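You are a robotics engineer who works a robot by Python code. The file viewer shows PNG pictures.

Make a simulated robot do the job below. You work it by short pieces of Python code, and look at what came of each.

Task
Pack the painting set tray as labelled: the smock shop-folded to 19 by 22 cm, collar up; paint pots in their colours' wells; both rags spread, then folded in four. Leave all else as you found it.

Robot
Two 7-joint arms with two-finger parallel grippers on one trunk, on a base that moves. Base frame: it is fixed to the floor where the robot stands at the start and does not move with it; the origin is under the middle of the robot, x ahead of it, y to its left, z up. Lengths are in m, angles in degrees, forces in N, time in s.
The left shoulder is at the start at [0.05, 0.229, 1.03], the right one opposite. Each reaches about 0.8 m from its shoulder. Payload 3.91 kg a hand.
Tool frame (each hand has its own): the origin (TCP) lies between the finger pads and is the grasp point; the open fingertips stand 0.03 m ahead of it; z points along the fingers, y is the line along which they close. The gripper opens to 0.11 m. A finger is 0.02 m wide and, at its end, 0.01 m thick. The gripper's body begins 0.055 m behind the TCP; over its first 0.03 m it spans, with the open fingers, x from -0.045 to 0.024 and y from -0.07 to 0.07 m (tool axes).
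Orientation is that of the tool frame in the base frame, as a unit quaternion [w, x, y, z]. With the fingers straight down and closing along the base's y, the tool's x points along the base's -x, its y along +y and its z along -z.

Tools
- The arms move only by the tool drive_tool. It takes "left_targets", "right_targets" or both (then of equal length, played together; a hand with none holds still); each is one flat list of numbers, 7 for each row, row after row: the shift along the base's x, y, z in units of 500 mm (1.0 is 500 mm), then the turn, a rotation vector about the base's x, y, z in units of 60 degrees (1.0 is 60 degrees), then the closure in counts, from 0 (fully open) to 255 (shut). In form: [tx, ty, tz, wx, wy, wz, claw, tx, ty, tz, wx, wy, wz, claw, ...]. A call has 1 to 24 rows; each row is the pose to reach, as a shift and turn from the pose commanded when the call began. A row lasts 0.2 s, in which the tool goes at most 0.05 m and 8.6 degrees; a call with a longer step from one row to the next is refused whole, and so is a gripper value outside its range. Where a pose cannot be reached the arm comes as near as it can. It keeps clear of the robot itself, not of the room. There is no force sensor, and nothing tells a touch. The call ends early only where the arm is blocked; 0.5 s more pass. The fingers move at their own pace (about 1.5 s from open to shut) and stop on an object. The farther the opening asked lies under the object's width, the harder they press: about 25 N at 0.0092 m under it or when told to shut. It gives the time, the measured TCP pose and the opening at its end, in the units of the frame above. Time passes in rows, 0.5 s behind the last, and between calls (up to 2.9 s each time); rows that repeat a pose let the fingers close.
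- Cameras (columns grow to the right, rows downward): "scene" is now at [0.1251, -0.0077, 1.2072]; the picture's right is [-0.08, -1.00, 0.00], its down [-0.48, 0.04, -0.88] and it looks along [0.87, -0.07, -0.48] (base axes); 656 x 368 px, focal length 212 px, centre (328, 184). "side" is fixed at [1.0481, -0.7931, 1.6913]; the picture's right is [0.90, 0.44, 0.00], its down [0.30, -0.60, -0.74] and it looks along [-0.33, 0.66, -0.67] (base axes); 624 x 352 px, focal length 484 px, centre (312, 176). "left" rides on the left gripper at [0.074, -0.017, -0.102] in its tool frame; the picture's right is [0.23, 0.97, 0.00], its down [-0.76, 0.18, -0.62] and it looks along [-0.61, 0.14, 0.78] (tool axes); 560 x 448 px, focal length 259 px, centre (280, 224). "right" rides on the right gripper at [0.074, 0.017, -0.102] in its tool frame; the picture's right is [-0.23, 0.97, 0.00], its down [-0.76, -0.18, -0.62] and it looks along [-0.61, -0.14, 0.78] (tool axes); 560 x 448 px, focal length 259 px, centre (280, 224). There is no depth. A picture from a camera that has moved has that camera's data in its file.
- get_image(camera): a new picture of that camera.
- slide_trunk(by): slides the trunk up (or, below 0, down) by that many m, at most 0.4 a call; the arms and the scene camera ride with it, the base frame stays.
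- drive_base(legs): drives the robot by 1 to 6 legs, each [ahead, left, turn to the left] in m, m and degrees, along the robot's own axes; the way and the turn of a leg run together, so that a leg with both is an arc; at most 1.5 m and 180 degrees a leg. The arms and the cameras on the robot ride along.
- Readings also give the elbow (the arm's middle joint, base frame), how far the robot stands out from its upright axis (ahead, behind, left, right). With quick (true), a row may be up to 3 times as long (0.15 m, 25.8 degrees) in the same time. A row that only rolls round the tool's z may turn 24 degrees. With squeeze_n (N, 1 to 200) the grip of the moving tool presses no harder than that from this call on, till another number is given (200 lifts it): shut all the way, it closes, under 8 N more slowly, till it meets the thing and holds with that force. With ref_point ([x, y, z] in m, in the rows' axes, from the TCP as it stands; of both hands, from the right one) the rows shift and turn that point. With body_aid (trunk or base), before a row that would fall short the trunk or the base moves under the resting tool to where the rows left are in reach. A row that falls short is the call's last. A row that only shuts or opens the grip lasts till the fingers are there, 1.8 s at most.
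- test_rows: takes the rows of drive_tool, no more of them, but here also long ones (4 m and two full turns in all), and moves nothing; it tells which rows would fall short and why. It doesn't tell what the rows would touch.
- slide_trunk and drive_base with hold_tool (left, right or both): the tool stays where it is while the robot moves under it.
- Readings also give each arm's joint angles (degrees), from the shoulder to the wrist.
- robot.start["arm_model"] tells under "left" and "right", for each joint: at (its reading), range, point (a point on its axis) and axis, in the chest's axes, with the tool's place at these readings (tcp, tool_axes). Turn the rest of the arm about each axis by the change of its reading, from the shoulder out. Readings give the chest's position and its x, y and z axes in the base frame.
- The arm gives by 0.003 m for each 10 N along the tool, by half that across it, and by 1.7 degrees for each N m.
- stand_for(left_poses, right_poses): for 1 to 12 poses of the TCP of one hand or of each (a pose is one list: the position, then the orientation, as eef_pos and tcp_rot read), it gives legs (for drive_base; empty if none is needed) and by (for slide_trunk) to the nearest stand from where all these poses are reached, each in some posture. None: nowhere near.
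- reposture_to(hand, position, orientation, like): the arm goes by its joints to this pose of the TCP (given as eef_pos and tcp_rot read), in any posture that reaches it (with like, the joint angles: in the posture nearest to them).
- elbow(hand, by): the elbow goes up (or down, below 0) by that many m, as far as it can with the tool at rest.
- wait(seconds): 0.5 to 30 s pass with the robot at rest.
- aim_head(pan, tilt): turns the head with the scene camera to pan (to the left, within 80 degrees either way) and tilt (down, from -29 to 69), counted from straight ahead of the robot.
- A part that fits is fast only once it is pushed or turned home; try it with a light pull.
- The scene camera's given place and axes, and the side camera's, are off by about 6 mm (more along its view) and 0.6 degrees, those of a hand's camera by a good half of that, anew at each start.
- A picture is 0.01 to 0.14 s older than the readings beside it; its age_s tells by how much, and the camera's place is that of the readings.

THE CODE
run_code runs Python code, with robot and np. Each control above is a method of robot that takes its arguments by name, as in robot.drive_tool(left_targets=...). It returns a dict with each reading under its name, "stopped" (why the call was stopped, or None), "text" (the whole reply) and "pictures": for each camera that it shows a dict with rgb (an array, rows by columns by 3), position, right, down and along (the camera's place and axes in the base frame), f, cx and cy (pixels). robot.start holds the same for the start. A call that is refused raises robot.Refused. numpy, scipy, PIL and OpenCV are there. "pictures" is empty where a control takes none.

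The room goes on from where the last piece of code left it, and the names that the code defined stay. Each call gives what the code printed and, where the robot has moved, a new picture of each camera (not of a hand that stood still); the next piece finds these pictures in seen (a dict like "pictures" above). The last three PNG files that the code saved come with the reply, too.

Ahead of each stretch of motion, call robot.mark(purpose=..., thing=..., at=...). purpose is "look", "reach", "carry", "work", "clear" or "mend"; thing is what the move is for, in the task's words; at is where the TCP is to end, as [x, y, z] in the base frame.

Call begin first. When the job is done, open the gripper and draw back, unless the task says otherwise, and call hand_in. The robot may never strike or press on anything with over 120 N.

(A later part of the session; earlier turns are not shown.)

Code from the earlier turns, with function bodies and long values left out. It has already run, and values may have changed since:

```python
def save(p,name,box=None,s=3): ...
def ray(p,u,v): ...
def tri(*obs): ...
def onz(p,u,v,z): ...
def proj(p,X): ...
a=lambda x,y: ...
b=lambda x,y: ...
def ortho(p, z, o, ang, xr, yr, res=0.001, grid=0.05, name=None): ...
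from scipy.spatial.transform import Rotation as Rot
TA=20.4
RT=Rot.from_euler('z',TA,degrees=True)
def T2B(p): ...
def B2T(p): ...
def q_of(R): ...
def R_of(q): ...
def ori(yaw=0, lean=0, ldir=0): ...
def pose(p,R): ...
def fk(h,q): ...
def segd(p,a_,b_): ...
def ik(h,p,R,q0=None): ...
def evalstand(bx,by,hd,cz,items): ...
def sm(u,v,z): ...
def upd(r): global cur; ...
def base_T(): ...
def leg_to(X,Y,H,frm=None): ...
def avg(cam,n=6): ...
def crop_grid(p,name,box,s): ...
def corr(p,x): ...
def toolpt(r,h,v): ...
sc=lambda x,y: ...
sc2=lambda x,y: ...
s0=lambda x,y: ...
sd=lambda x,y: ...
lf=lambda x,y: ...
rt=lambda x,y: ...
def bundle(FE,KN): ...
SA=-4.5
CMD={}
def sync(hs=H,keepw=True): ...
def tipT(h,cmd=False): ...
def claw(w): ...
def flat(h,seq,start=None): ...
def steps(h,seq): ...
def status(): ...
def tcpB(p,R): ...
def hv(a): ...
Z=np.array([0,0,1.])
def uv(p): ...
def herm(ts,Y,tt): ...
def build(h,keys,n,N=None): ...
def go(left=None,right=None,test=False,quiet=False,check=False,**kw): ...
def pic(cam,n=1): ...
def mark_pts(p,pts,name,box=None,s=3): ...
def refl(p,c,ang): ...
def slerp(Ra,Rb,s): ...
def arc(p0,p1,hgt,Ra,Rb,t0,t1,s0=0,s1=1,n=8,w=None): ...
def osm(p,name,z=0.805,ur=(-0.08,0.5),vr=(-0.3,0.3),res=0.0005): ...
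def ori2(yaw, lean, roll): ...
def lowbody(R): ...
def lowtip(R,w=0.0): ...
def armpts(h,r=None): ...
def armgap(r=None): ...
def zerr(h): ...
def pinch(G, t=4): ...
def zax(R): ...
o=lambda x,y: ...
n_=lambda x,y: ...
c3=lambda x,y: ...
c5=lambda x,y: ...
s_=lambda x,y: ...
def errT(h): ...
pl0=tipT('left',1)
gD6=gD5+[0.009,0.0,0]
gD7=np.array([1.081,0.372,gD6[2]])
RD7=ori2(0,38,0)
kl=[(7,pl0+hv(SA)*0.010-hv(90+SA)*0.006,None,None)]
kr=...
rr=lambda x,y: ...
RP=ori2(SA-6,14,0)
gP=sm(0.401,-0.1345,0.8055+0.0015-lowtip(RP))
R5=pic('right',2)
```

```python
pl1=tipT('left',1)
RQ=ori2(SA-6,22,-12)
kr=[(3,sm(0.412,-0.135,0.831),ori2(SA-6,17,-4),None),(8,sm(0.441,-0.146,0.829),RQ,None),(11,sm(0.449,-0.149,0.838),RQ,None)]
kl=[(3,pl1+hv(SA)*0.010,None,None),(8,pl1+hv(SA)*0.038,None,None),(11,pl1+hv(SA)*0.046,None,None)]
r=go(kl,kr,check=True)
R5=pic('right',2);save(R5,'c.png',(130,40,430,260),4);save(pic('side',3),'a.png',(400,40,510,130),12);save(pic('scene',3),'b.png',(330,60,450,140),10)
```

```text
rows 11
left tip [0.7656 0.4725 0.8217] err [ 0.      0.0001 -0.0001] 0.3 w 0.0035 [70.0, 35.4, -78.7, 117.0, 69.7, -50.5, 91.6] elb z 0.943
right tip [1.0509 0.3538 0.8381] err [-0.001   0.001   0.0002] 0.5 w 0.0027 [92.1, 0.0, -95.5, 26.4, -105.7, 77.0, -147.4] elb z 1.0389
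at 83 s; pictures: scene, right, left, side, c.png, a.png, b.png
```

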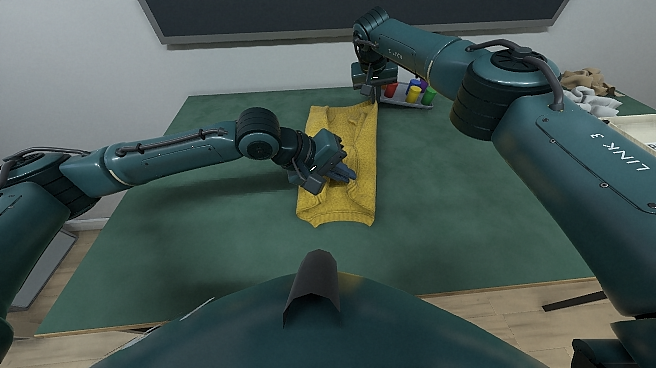

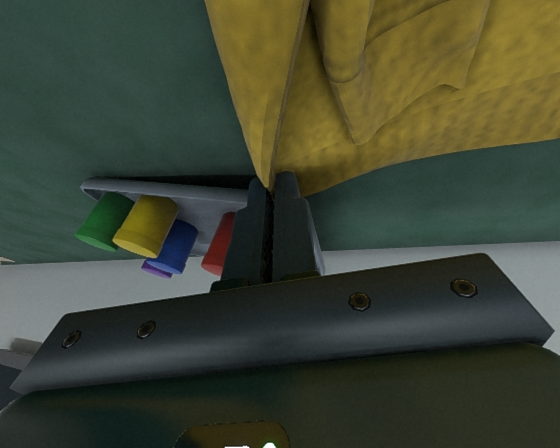

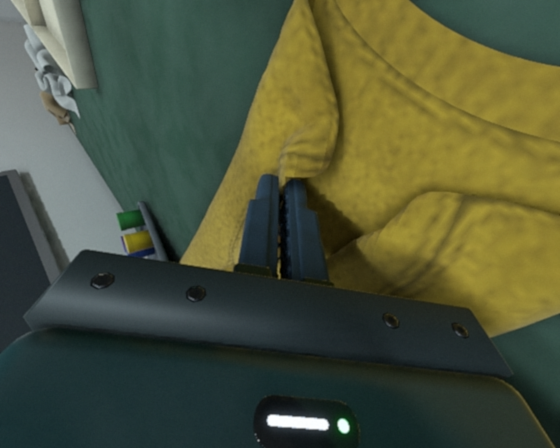

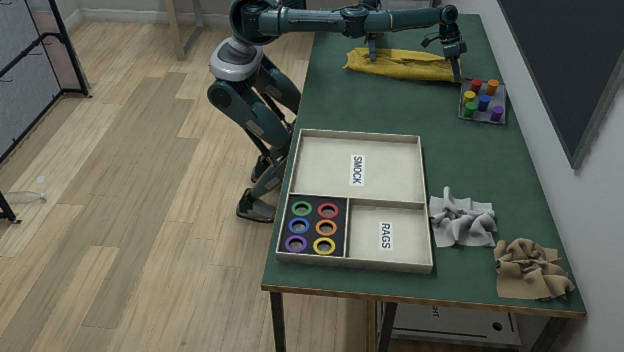

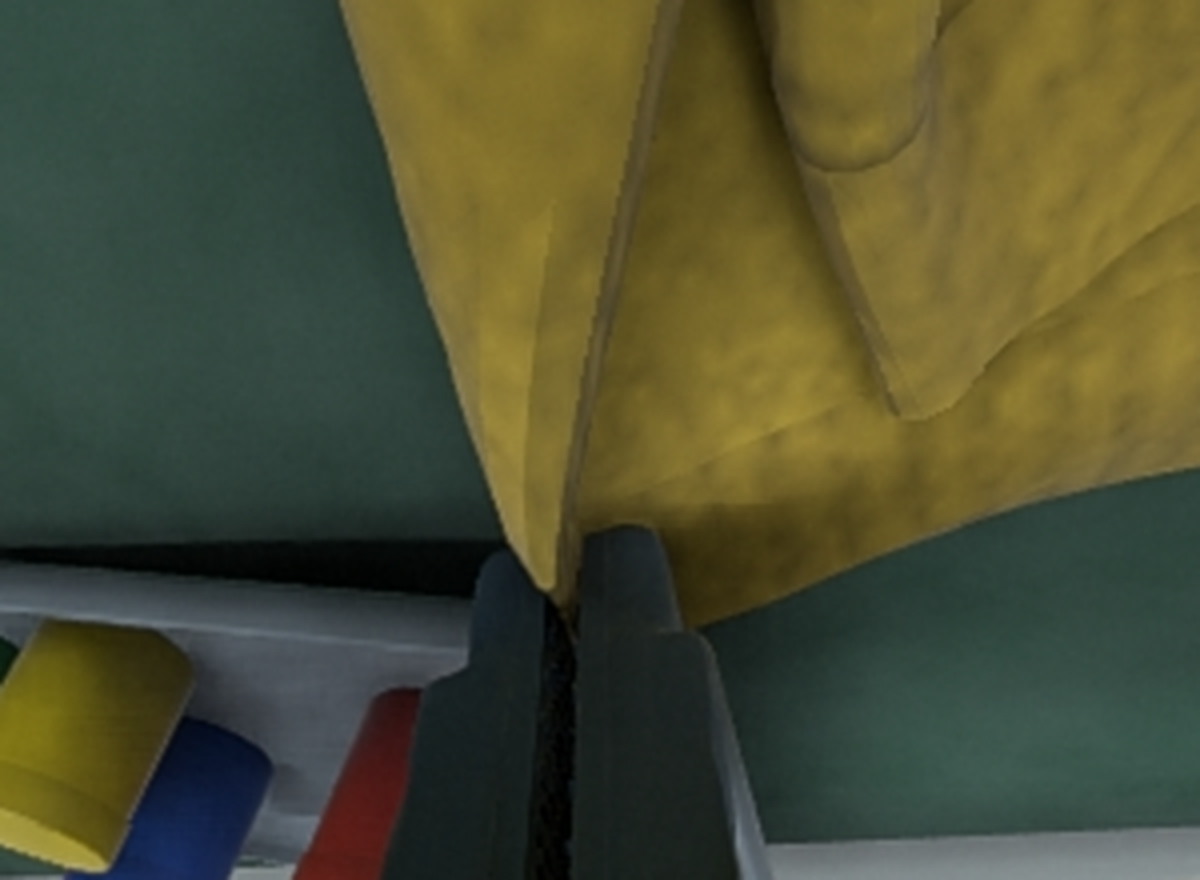

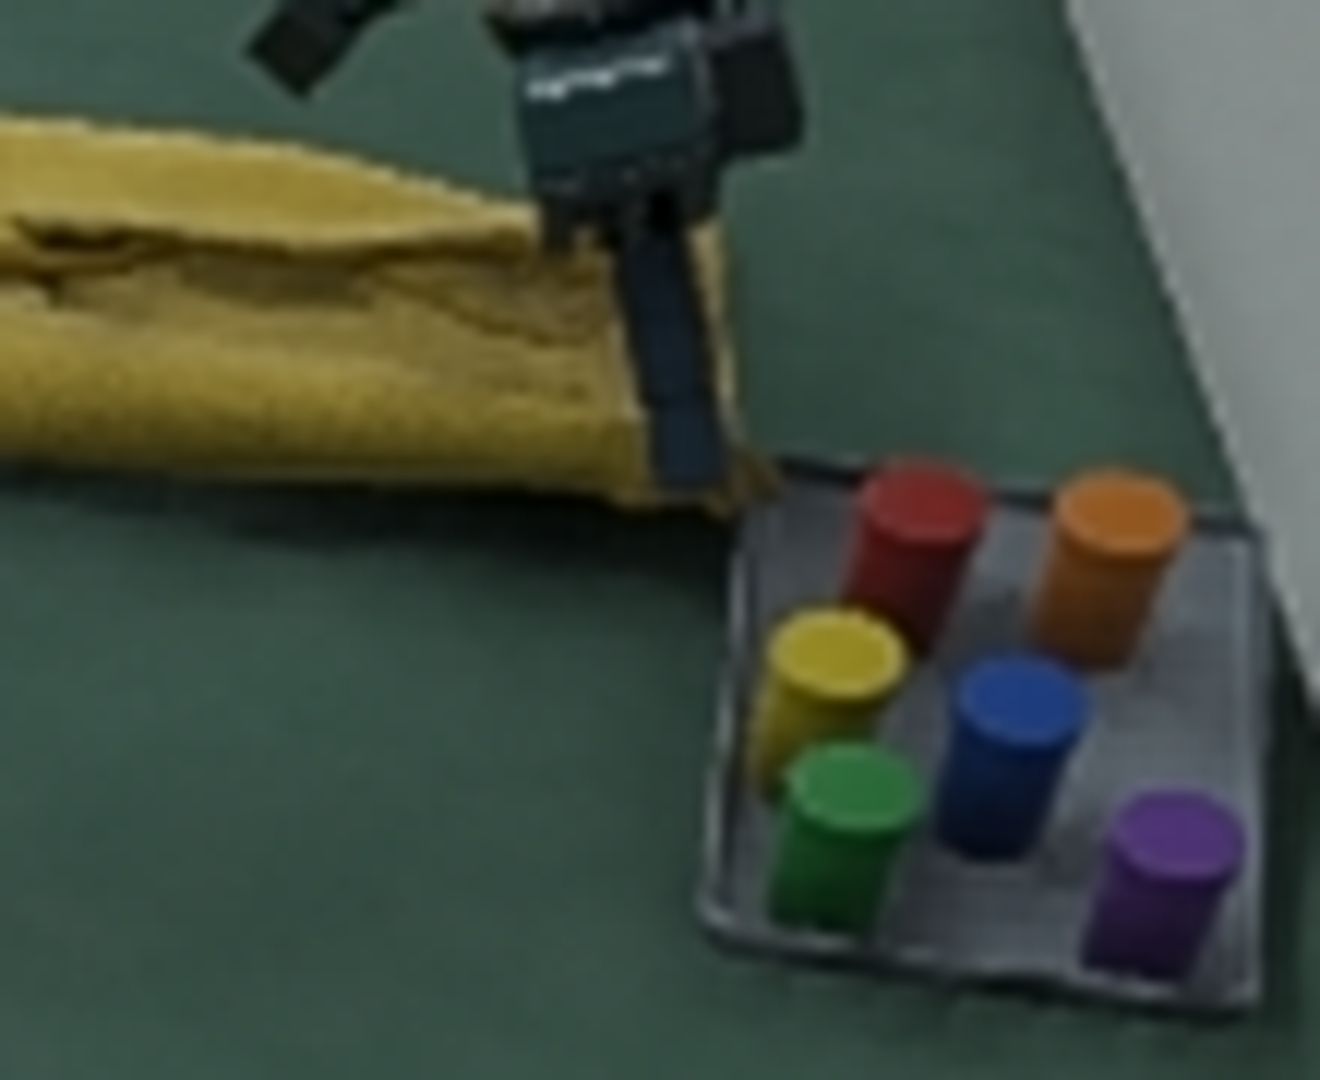

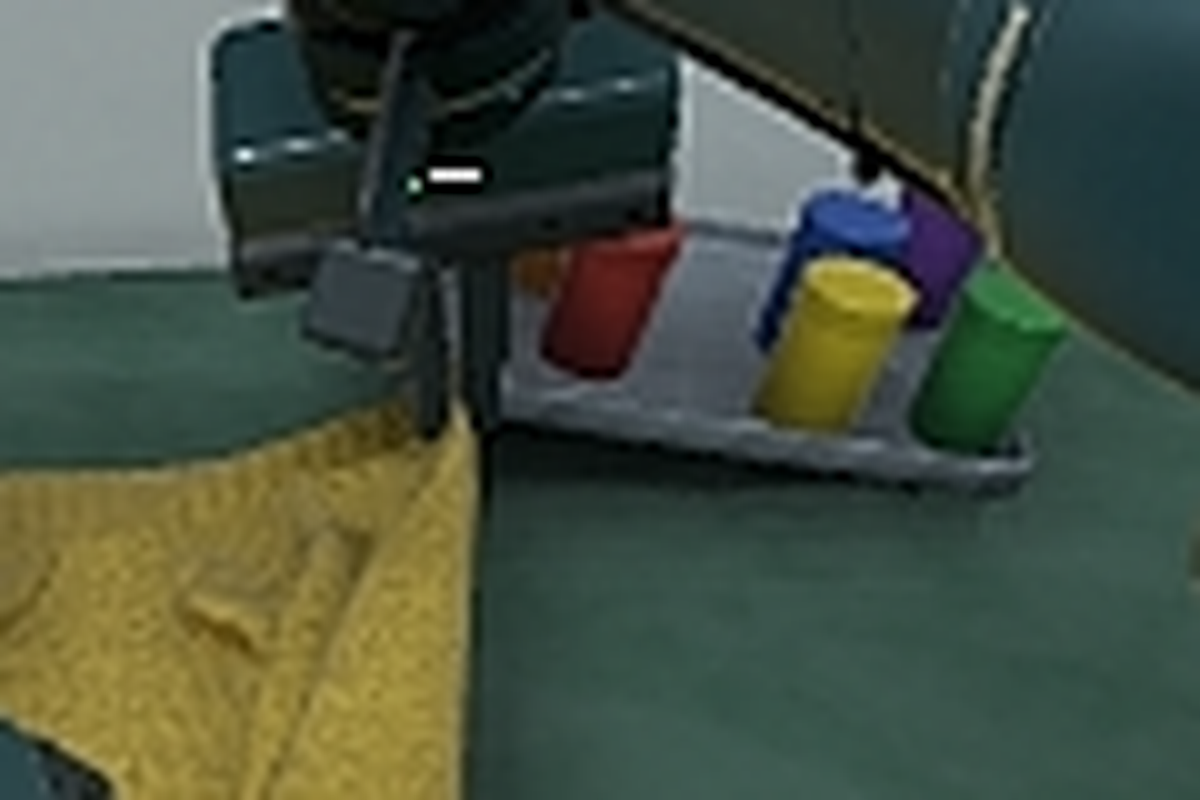

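```python
RX=ori2(SA-4,24,20)
gX=sm(0.399,-0.134,0.8055+0.0025-lowtip(RX))
kr=[(3,sm(0.437,-0.144,0.827),ori2(SA-6,22,-7),None),(9,sm(0.402,-0.134,0.820),ori2(SA-4,23,15),None),(11,gX,RX,None)]
pl2=pl1-hv(SA)*0.003-hv(90+SA)*0.003
kl=[(3,pl1+hv(SA)*0.034,None,None),(9,pl1,None,None),(11,pl2,None,None)]
r=go(kl,kr,check=True)
RnC_=CMD['left'][1]
r=go([(2,pl2-Z*0.002,None,0.018),(4,pl2-zax(RnC_)*0.03+Z*0.002,None,0.02),(9,sm(0.24,0.14,0.90),ori2(SA+4,8,-42),0.0)],None,check=True)
R5=pic('right',2);save(R5,'c.png',(130,40,430,260),4);save(pic('side',3),'a.png',(330,25,510,130),8);osm(pic('scene',2),'b.png');
RLp=ori2(0,8,-45)
for b_ in [(0.365,0.40,-8),(0.365,0.34,-4.5),(0.36,0.42,-15),(0.365,0.30,0)]:
    print(b_);evalstand(*b_,1.03,[('left',np.array([1.066,0.371,0.82])-zax(RLp)*0.03,RLp),('right',gX-zax(RX)*0.03,RX),('right',gX+Z*0.04-zax(RX)*0.03,RX)])
```

```text
rows 11
left tip [0.7165 0.4731 0.8219] err [ 0.0001 -0.0001  0.0001] 0.2 w 0.0035 [67.7, 36.1, -78.9, 126.6, 61.3, -53.7, 101.6] elb z 0.9341
right tip [1.0024 0.372  0.8152] err [-0.0008  0.0004  0.0011] 0.3 w 0.0027 [84.2, 30.1, -84.7, 69.5, -98.4, 59.9, -132.0] elb z 1.0038
rows 11
left tip [0.8662 0.6573 0.9004] err [0.0001 0.0002 0.0004] 0.3 w 0.0 [77.0, 55.0, -66.8, 100.6, 107.0, -66.9, 48.7] elb z 0.994
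right tip [1.0027 0.3719 0.815 ] err [-0.0004  0.0003  0.0009] 0.4 w 0.0025 [84.2, 30.0, -84.7, 69.3, -98.4, 60.0, -132.1] elb z 1.0038
(0.365, 0.4, -8)
   left [1.062 0.392 0.841] err 0.000 0.0 [ 75  11 -52  30  92 -70  19] elbow [ 0.35  0.27 -0.07] clear 0.43
   right [0.99  0.364 0.84 ] err 0.000 0.0 [  88    6  -93   62 -101   58 -116] elbow [ 0.36 -0.24 -0.01] clear 0.42
   right [0.99  0.364 0.88 ] err 0.000 0.0 [  92    6  -92   62  -98   61 -117] elbow [ 0.36 -0.24  0.01] clear 0.42
(0.365, 0.34, -4.5)
   left [1.062 0.392 0.841] err 0.000 0.0 [ 78   9 -49  22  92 -75  10] elbow [ 0.35  0.26 -0.05] clear 0.43
   right [0.99  0.364 0.84 ] err 0.000 0.0 [  89    2  -93   59 -103   58 -110] elbow [ 0.36 -0.22 -0.01] clear 0.41
   right [0.99  0.364 0.88 ] err 0.000 0.0 [  93    2  -93   60 -100   61 -111] elbow [ 0.36 -0.22  0.01] clear 0.41
(0.36, 0.42, -15)
   left [1.062 0.392 0.841] err 0.000 0.0 [ 71  22 -51  45  91 -69  28] elbow [ 0.33  0.33 -0.08] clear 0.46
   right [0.99  0.364 0.84 ] err 0.000 0.0 [  87   -4  -91   49  -97   57 -127] elbow [ 0.36 -0.19 -0.01] clear 0.39
   right [0.99  0.364 0.88 ] err 0.000 0.0 [  92   -4  -90   49  -94   60 -127] elbow [ 0.36 -0.19  0.01] clear 0.39
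(0.365, 0.3, 0)
   left [1.062 0.392 0.841] err 0.006 1.6 [ 83   3 -65   8 110 -75   0] elbow [ 0.36  0.23 -0.03] clear 0.41
   right [0.99  0.364 0.84 ] err 0.000 0.0 [  89    3  -94   60 -105   59 -105] elbow [ 0.36 -0.22 -0.01] clear 0.41
   right [0.99  0.364 0.88 ] err 0.000 0.0 [  93    3  -93   60 -101   62 -106] elbow [ 0.36 -0.22  0.02] clear 0.41
at 89 s; pictures: scene, right, left, side, c.png, a.png, b.png
```

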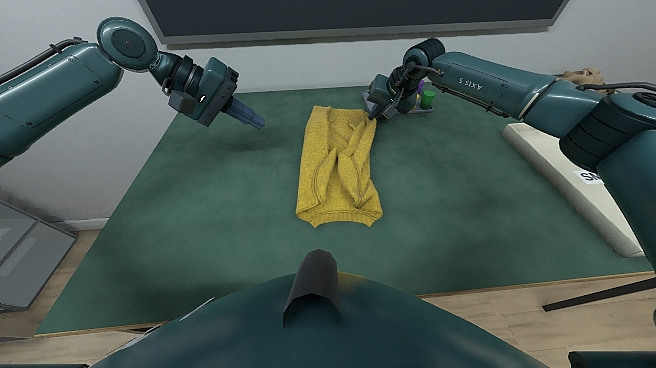

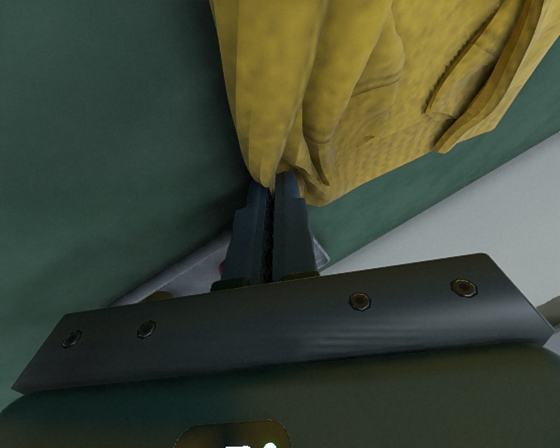

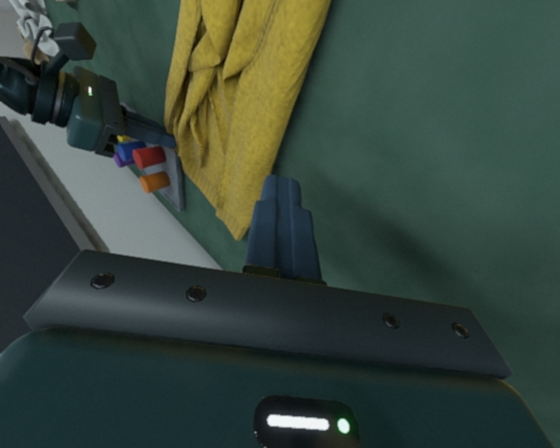

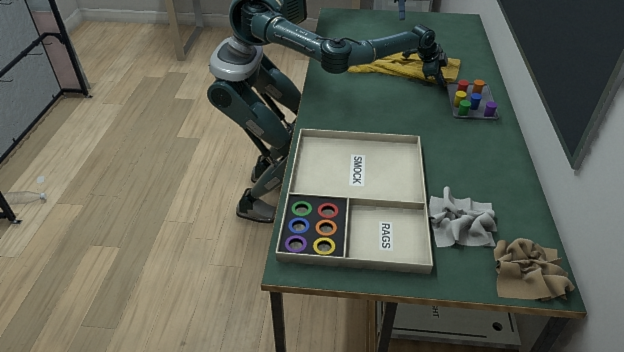

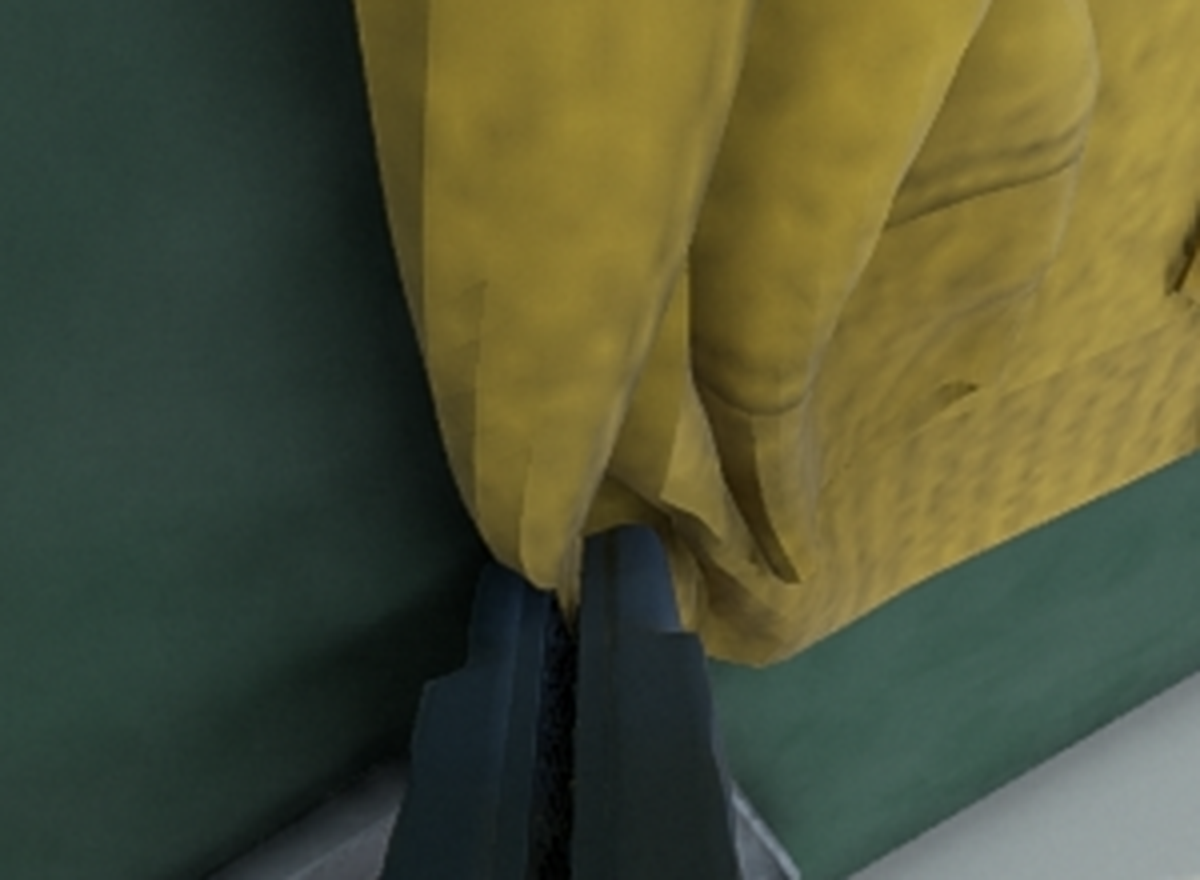

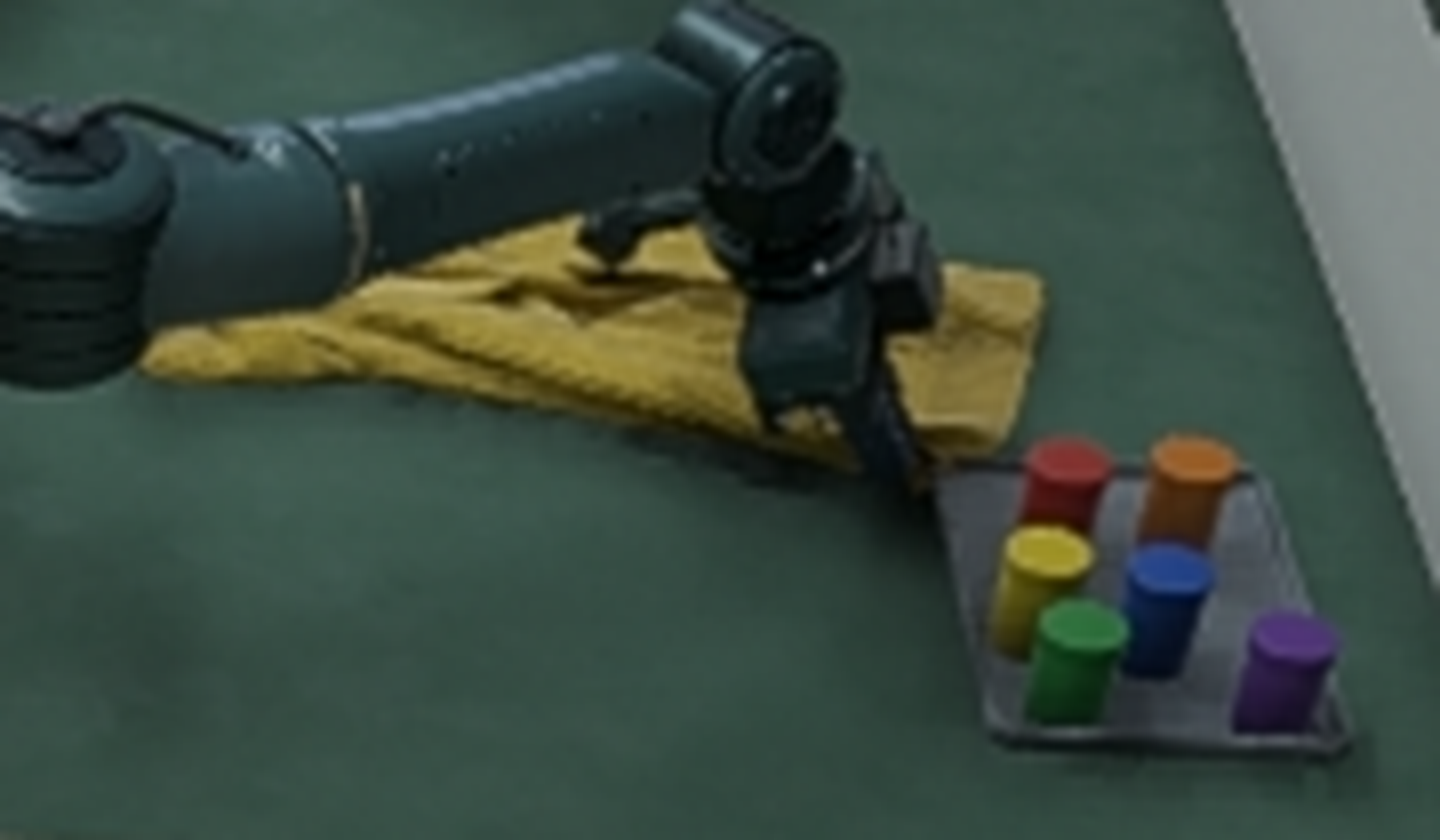

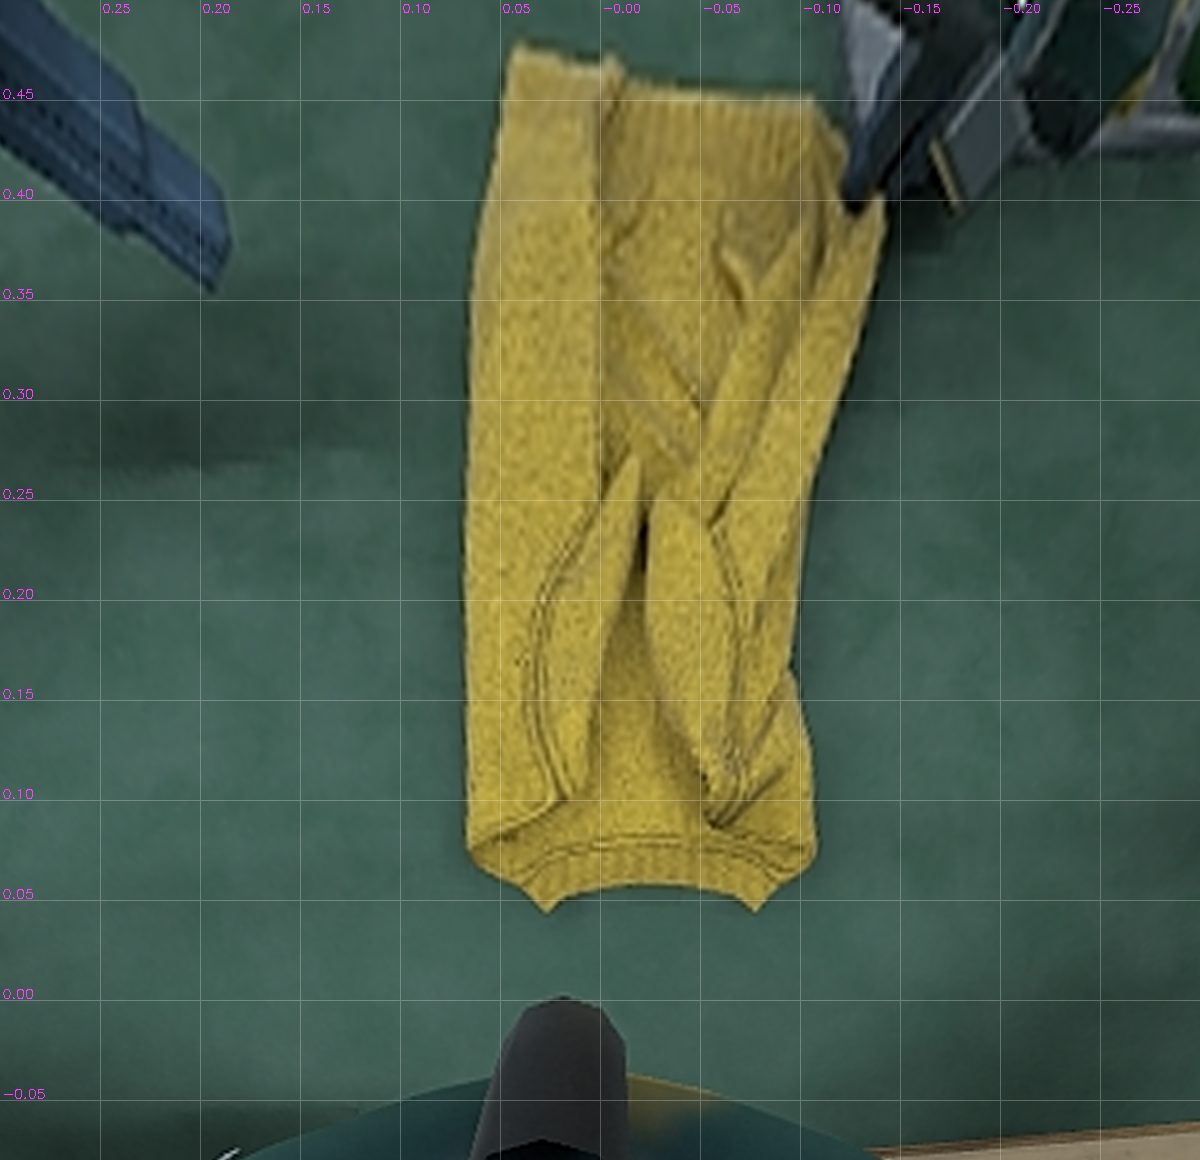

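```python
print(base_T()); status()
robot.mark(purpose='mend',thing='pot dish caught on the smock',at=tcpB(np.array([1.066,0.371,0.82]),RLp))
r=upd(robot.drive_base(legs=[leg_to(0.358,0.42,-12)],hold_tool='right'));print(r['text'])
print(base_T());status()
sync()
print('gap',armgap())
```

```text
[ 0.3507  0.5563 -4.8   ]
left tip [0.8662 0.6573 0.9004] err [0.0001 0.0002 0.0004] 0.3 w 0.0 [77.0, 55.0, -66.8, 100.6, 107.0, -66.9, 48.7] elb z 0.994
right tip [1.0027 0.3719 0.815 ] err [-0.0004  0.0003  0.0009] 0.4 w 0.0025 [84.2, 30.0, -84.7, 69.3, -98.4, 60.0, -132.1] elb z 1.0038
clock: 92.2
left_eef_pos: [0.6594, 0.7536, 0.9221]
left_tcp_rot: [0.103, -0.128, 0.923, -0.348]
left_grip_width: 0.0
left_joint angles: [77.0, 55.1, -66.9, 100.8, 106.7, -66.7, 49.0]
left_elbow: [0.3561, 1.022, 0.9941]
right_eef_pos: [0.7999, 0.6872, 0.8403]
right_tcp_rot: [0.185, -0.059, 0.962, 0.191]
right_grip_width: 0.0025
right_joint angles: [85.4, 1.2, -86.8, 54.4, -102.6, 59.7, -123.7]
right_elbow: [0.5749, 0.3589, 1.0059]
trunk travel left (down, up): [-0.25, 0.253]
robot x, y, heading: [0.1881, 0.522, 8.4]
stands out: [0.65, 0.3, 0.54, 0.3]
chest position: [0.1881, 0.5198, 1.0298]
chest axes: [[0.9892, 0.1465, -0.0001], [-0.1465, 0.9892, -0.0002], [0.0, 0.0002, 1.0]]
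head pan, tilt: [0.1, 49.9]
[  0.3583   0.4237 -12.    ]
left tip [0.8821 0.4562 0.9   ] err [ 0.0185 -0.2006  0.    ] 7.2 w 0.0 [77.0, 55.1, -66.9, 100.8, 106.7, -66.7, 49.0] elb z 0.9941
right tip [1.0027 0.3727 0.8145] err [-0.0005  0.0012  0.0004] 0.6 w 0.0025 [85.4, 1.2, -86.8, 54.4, -102.6, 59.7, -123.7] elb z 1.0059
gap 0.14952187532667685
at 92 s; pictures: scene, left, side
```

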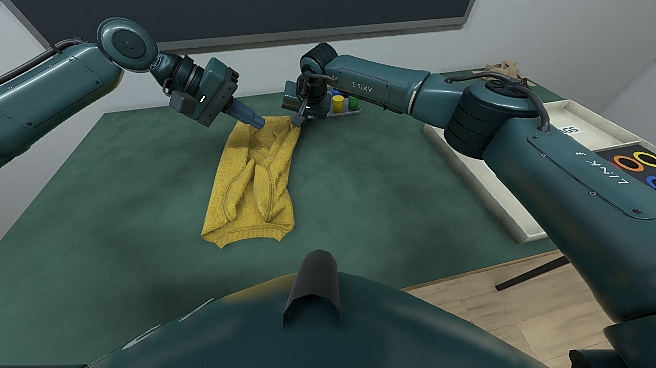

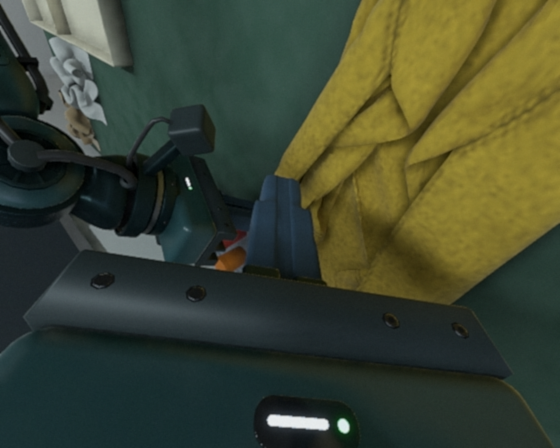

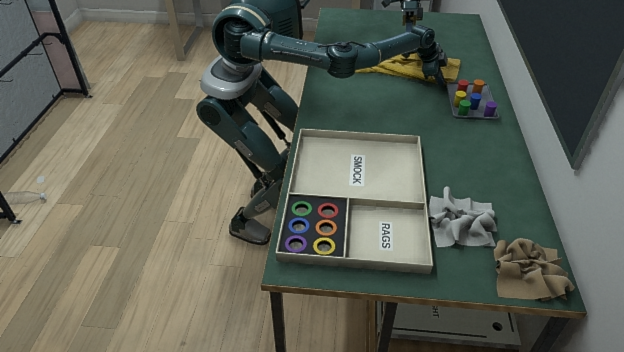

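```python
from scipy.spatial import cKDTree
def boxpts(c,hs,d=0.008):
    g=np.meshgrid(*[np.linspace(c[i]-hs[i],c[i]+hs[i],max(2,int(2*hs[i]/d)+1)) for i in range(3)]);return np.stack(g,-1).reshape(-1,3)
def gmodel(h,w=0.0):
    s=-1 if h=='left' else 1
    P=[boxpts((0,k*(w/2+0.005),-0.011),(0.009,0.005,0.011),0.004) for k in(-1,1)]+[boxpts((0,k*(w/2+0.008),-0.054),(0.01,0.008,0.032),0.005) for k in(-1,1)]
    P+=[boxpts((-0.0105,0,-0.108),(0.0345,0.066,0.023)),boxpts((0.082,s*0.019,-0.142),(0.018,0.018,0.018)),boxpts((0.055,s*0.012,-0.168),(0.02,0.008,0.012))]
    th=np.linspace(0,6.28,24)
    P+=[np.array([(0.042*np.cos(t),0.042*np.sin(t),z) for t in th for z in np.arange(-0.26,-0.13,0.01)])]
    return np.concatenate(P)
def gpts(h,p,R,w=0.0): return (RT.inv()*R).apply(gmodel(h,w))+p
def ggap(pl,Rl,pr,Rr,wl=0,wr=0): return cKDTree(gpts('left',pl,Rl,wl)).query(gpts('right',pr,Rr,wr))[0].min()
for Rl_ in [(0,8,-45),(0,4,-40),(-5,4,-40),(0,0,-40)]:
    R_=ori2(*Rl_);pl=np.array([1.079,0.354,0.811])
    print(Rl_,[round(ggap(pl,R_,gX+Z*dz,ori2(SA-4,24,ro)),3) for dz,ro in((0,20),(0.02,20),(0.035,20),(0.02,28),(0.035,30))],go([(10,pl,R_,None)],None,test=True))
```

```text
rows 10 every row is in reach
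(0, 8, -45) [np.float64(0.002), np.float64(0.003), np.float64(0.008), np.float64(0.011), np.float64(0.022)] True
rows 10 left hand would fall short: row 9, 10 (row 9: the arm is stretched; short by 0.007 m and 0.0 degrees; no clear posture reaches the last pose from here; it does with the base 0.1 m ahead and 0.0 to the left; it does with the tool turned by [8.0, -22.0, 19.0] degrees about the base axes; with body_aid the robot looks for a place from which the rows are in reach)
(0, 4, -40) [np.float64(0.002), np.float64(0.002), np.float64(0.004), np.float64(0.007), np.float64(0.018)] False
rows 10 left hand would fall short: row 9, 10 (row 9: the arm is stretched; short by 0.018 m and 0.0 degrees; no clear posture reaches the last pose from here; it does with the base 0.1 m ahead and 0.0 to the left; it does with the tool turned by [6.0, -22.0, 19.0] degrees about the base axes; with body_aid the robot looks for a place from which the rows are in reach)
(-5, 4, -40) [np.float64(0.006), np.float64(0.005), np.float64(0.011), np.float64(0.015), np.float64(0.026)] False
rows 10 left hand would fall short: row 9, 10 (row 9: the arm is stretched; short by 0.021 m and 1.0 degrees; no clear posture reaches the last pose from here; it does with the base 0.1 m ahead and 0.0 to the left; it does with the tool turned by [8.0, -22.0, 19.0] degrees about the base axes; with body_aid the robot looks for a place from which the rows are in reach)
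(0, 0, -40) [np.float64(0.004), np.float64(0.005), np.float64(0.007), np.float64(0.01), np.float64(0.022)] False
at 92 s; pictures: scene, side
```

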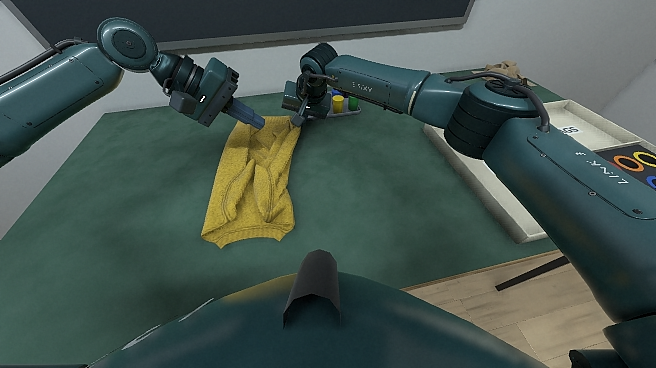

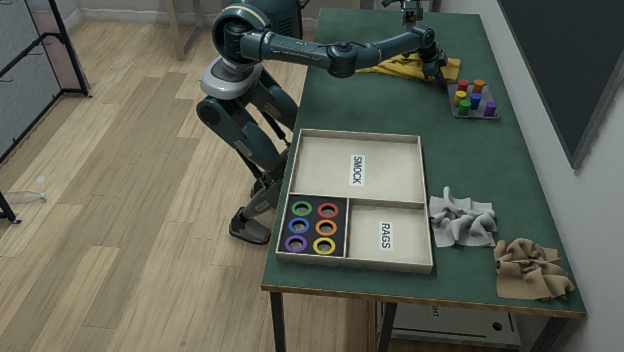

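```python
bx,by,bh=base_T();Rb=Rot.from_euler('z',TA+bh,degrees=True);ob=T2B((bx,by,1.03))
shL=B2T(ob+Rb.apply([0.05,0.229,0]))
res=[]
pl=np.array([1.079,0.354,0.811])
treesR={}
for ro,le in((20,24),(32,24),(32,32)):
    treesR[(ro,le)]=cKDTree(np.concatenate([gpts('right',gX+Z*dz,ori2(SA-4,le,ro)) for dz in(0,0.03)]))
for roll in(-35,-45,-55):
  for lean in(8,15,22):
    for spin in range(-180,180,30):
        R_=ori2(0,lean,roll)*Rot.from_euler('z',spin,degrees=True)
        G=gpts('left',pl,R_);wr=pl-zax(R_)*0.22;reach=np.linalg.norm(wr-shL)
        low=G[np.linalg.norm(G-pl,axis=1)>0.08][:,2].min()-0.80
        if reach<0.597 and low>0.015:
            res.append(([round(t.query(G)[0].min(),3) for t in treesR.values()],roll,lean,spin,round(reach,3),round(low,3)))
res.sort(key=lambda x:-x[0][1])
for x in res[:16]: print([float(v) for v in x[0]],x[1:4],float(x[4]),float(x[5]))
```

```text
[0.01, 0.024, 0.025] (-45, 15, 150) 0.587 0.018
[0.004, 0.013, 0.018] (-35, 15, 150) 0.592 0.036
[0.008, 0.013, 0.011] (-45, 15, 120) 0.587 0.023
[0.003, 0.012, 0.015] (-45, 15, 30) 0.587 0.022
[0.002, 0.01, 0.01] (-45, 15, -120) 0.587 0.025
[0.004, 0.009, 0.008] (-45, 15, -90) 0.587 0.025
[0.002, 0.006, 0.005] (-45, 22, 120) 0.564 0.017
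[0.002, 0.005, 0.01] (-45, 15, 60) 0.587 0.026
[0.001, 0.005, 0.005] (-45, 15, 90) 0.587 0.018
[0.001, 0.004, 0.004] (-35, 15, 120) 0.592 0.038
[0.002, 0.003, 0.006] (-35, 15, -180) 0.592 0.031
[0.001, 0.003, 0.002] (-35, 15, -120) 0.592 0.044
[0.001, 0.003, 0.003] (-35, 15, -90) 0.592 0.038
[0.003, 0.003, 0.004] (-35, 15, 30) 0.592 0.041
[0.003, 0.003, 0.008] (-35, 22, 150) 0.569 0.032
[0.002, 0.003, 0.006] (-45, 22, 30) 0.564 0.021
at 92 s; pictures: none, as the robot has not moved
```

```python
res=[]
pl=np.array([1.088,0.354,0.811])
opts=[(34,24,SA-4),(38,26,SA-4),(36,26,SA+12),(36,26,SA-20)]
gX2=gX+Z*0.004
for o_ in opts:
    G=gpts('right',gX2,ori2(o_[2],o_[1],o_[0]));far=G[np.linalg.norm(G-gX2,axis=1)>0.05]
    pots=np.array([[1.062,0.326],[1.044,0.247],[1.056,0.187]])
    dp=min(np.where(far[:,2]<0.858,np.linalg.norm(far[:,:2]-p_,axis=1)-0.017,1).min() for p_ in pots)
    print(o_,'low',round(far[:,2].min()-0.805,3),'pots',round(dp,3))
trees=[cKDTree(np.concatenate([gpts('right',gX2+Z*dz,ori2(o_[2],o_[1],o_[0])) for dz in(0,0.03)])) for o_ in opts]
for roll in(-42,-47,-52):
  for lean in(10,13,16):
    for spin in list(range(-30,61,15))+list(range(135,196,15)):
        R_=ori2(0,lean,roll)*Rot.from_euler('z',spin,degrees=True)
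        G=gpts('left',pl,R_);wr=pl-zax(R_)*0.22;reach=np.linalg.norm(wr-shL)
        low=G[np.linalg.norm(G-pl,axis=1)>0.08][:,2].min()-0.80
        if reach<0.604 and low>0.012:
            res.append(([round(t.query(G)[0].min(),3) for t in trees],roll,lean,spin,round(reach,3),round(low,3)))
res.sort(key=lambda x:-max(x[0]))
for x in res[:8]+[x for x in res if x[3]<90][:8]: print([float(v) for v in x[0]],x[1:4],float(x[4]),float(x[5]))
```

```text
(34, 24, -8.5) low 0.033 pots 0.044
(38, 26, -8.5) low 0.024 pots 0.039
(36, 26, 7.5) low 0.028 pots 0.011
(36, 26, -24.5) low 0.028 pots 0.07
[0.025, 0.033, 0.029, 0.024] (-47, 13, 15) 0.602 0.015
[0.028, 0.03, 0.029, 0.032] (-47, 13, 165) 0.602 0.017
[0.023, 0.03, 0.026, 0.022] (-47, 16, 15) 0.592 0.014
[0.025, 0.028, 0.028, 0.029] (-42, 13, 165) 0.603 0.027
[0.029, 0.029, 0.028, 0.029] (-47, 13, 150) 0.602 0.015
[0.026, 0.026, 0.025, 0.027] (-42, 13, 150) 0.603 0.024
[0.013, 0.017, 0.027, 0.004] (-47, 13, 0) 0.602 0.016
[0.022, 0.026, 0.024, 0.027] (-47, 16, 165) 0.592 0.017
[0.025, 0.033, 0.029, 0.024] (-47, 13, 15) 0.602 0.015
[0.023, 0.03, 0.026, 0.022] (-47, 16, 15) 0.592 0.014
[0.013, 0.017, 0.027, 0.004] (-47, 13, 0) 0.602 0.016
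[0.018, 0.025, 0.022, 0.015] (-42, 13, 15) 0.603 0.025
[0.009, 0.014, 0.024, 0.003] (-47, 16, 0) 0.592 0.014
[0.02, 0.021, 0.02, 0.022] (-42, 13, 30) 0.603 0.028
[0.014, 0.022, 0.017, 0.013] (-42, 16, 15) 0.593 0.024
[0.02, 0.022, 0.021, 0.021] (-47, 13, 30) 0.602 0.019
at 92 s; pictures: none, as the robot has not moved
```

```python
RX2=ori2(SA-4,26,38);gX2=sm(0.399,-0.134,0.8055+0.003-lowtip(RX2))
RLp=ori2(0,16,-46)*Rot.from_euler('z',15,degrees=True)
hov=np.array([1.083,0.364,0.838])
kl=[(6,np.array([1.02,0.44,0.885]),ori2(0,14,-45)*Rot.from_euler('z',12,degrees=True),None),(11,hov,RLp,None)]
kr=[(5,gX2,RX2,None)]
SQl=build('left',kl,11);SQr=build('right',kr,11)
print([round(ggap(B2T(a_[0]+a_[1].apply([0,0,.03])),a_[1],B2T(b_[0]+b_[1].apply([0,0,.03])),b_[1]),3) for a_,b_ in zip(SQl,SQr)])
r=go(kl,kr,check=True);print('gap',armgap())
L5=pic('left',3);save(L5,'c.png',(130,40,430,290),4);save(pic('side',3),'a.png',(400,30,510,130),12)
```

```text
[np.float64(0.056), np.float64(0.047), np.float64(0.047), np.float64(0.053), np.float64(0.064), np.float64(0.071), np.float64(0.068), np.float64(0.059), np.float64(0.039), np.float64(0.024), np.float64(0.019)]
rows 11
left tip [1.0828 0.3631 0.8372] err [-0.0001 -0.001  -0.0006] 0.4 w 0.0 [77.5, 19.3, -66.4, 42.5, 99.5, -56.8, 14.9] elb z 0.9719
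right tip [1.003  0.3709 0.8169] err [-0.0002 -0.0006  0.0004] 0.1 w 0.0027 [78.6, 10.7, -80.9, 63.6, -100.0, 46.4, -123.7] elb z 0.971
gap 0.0932455008020119
at 95 s; pictures: scene, right, left, side, c.png, a.png
```

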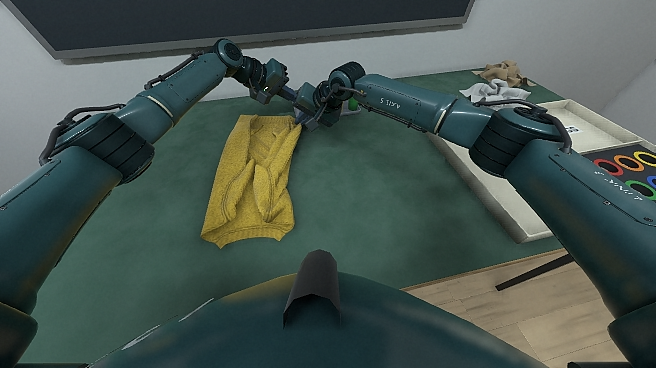

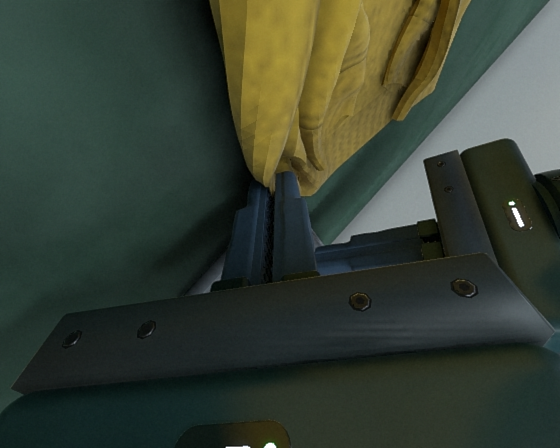

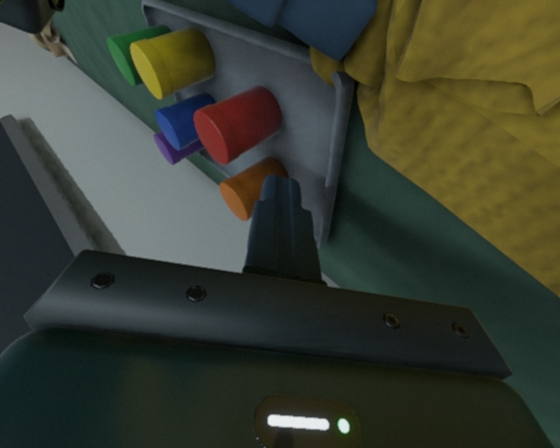

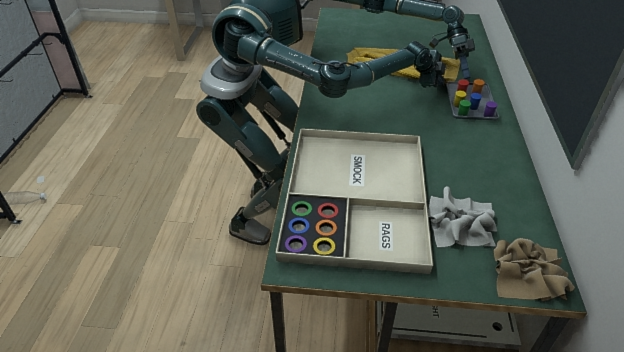

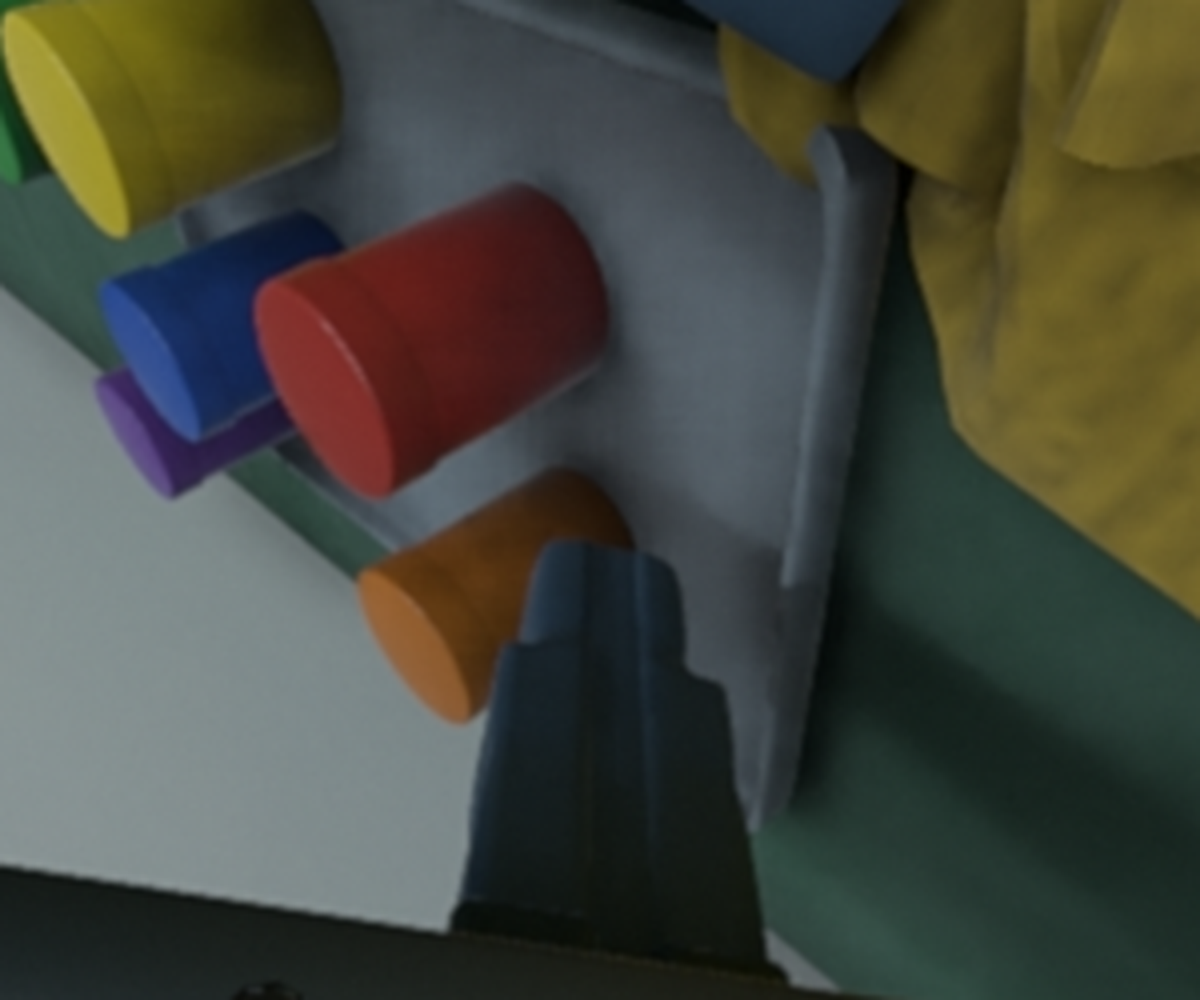

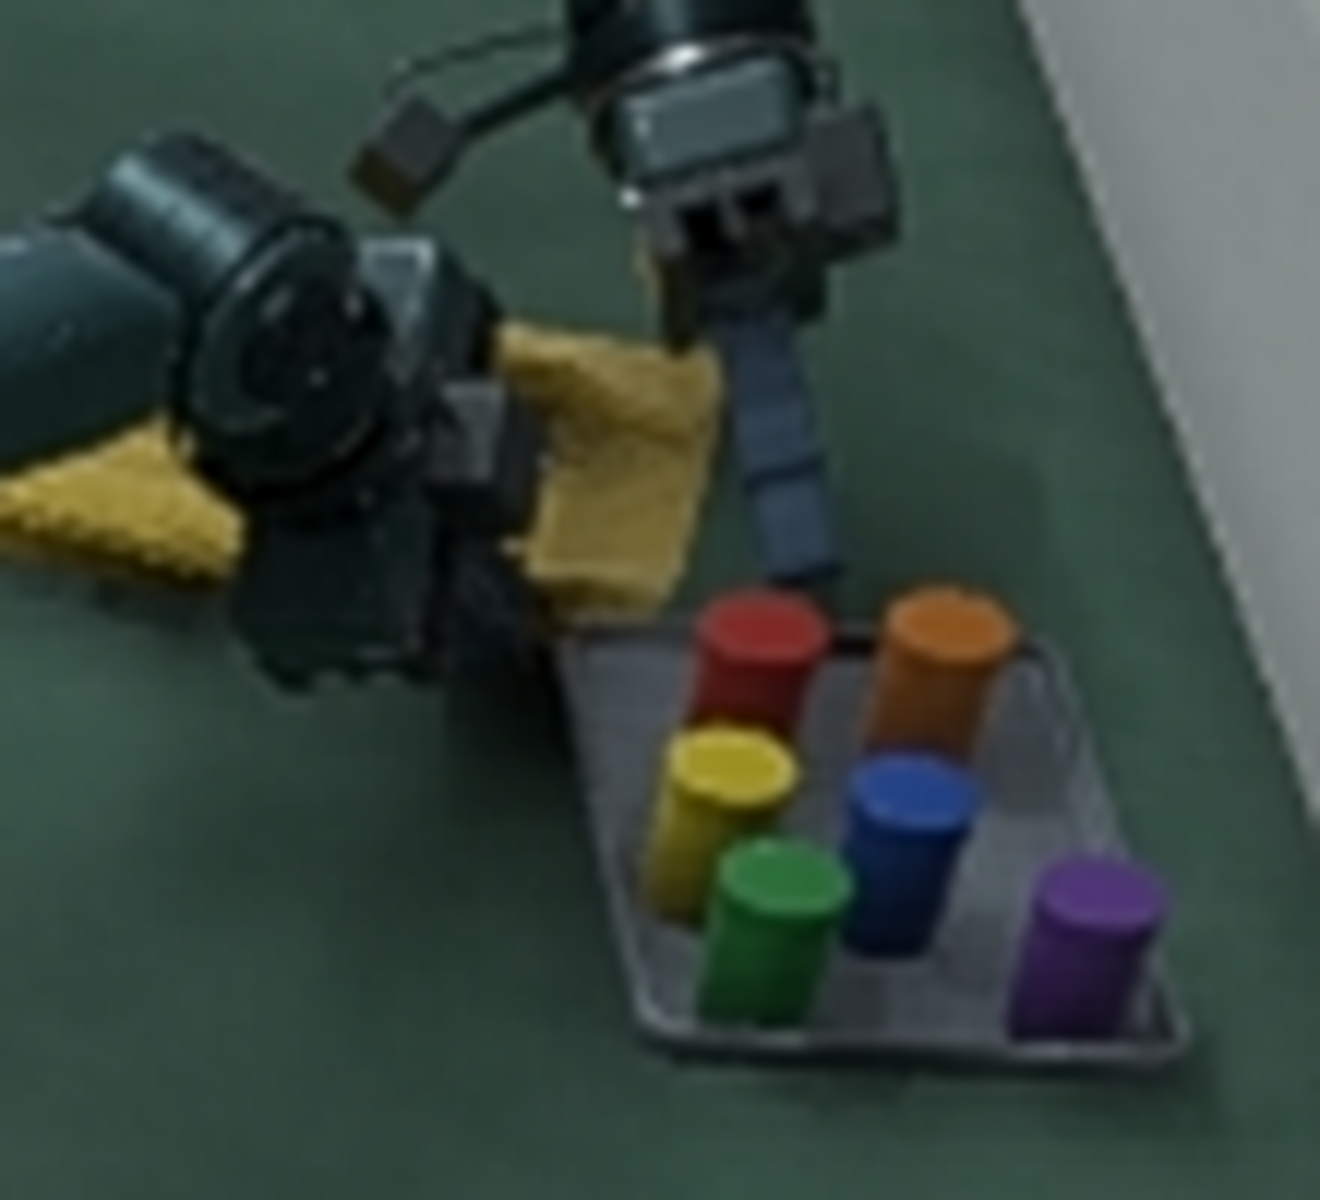

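```python
L5=pic('left',8);save(L5,'a.png',(285,15,395,125),10)
ll=lambda x,y:(L5,130+x/4,40+y/4)
for nm,p,z in [('rim',(832,200),0.811),('rim',(815,400),0.811),('rim',(790,580),0.811),('rim',(760,800),0.811),('wall bot',(868,350),0.80),('near rim',(600,40),0.811),('red top',(322,392),0.847),('orange top',(418,645),0.847),('cloth tip',(812,182),0.806)]:
    X=B2T(onz(*ll(*p),z));print(nm,X)
print(lowtip(RLp))
```

```text
rim [1.031  0.3749 0.811 ]
rim [1.0558 0.3768 0.811 ]
rim [1.0878 0.3774 0.811 ]
rim [1.1491 0.3788 0.811 ]
wall bot [1.0542 0.3765 0.8   ]
near rim [1.0241 0.3393 0.811 ]
red top [1.0655 0.3155 0.847 ]
orange top [1.1155 0.3241 0.847 ]
cloth tip [1.033  0.3685 0.806 ]
-0.008502329534276072
at 95 s; pictures: a.png
```

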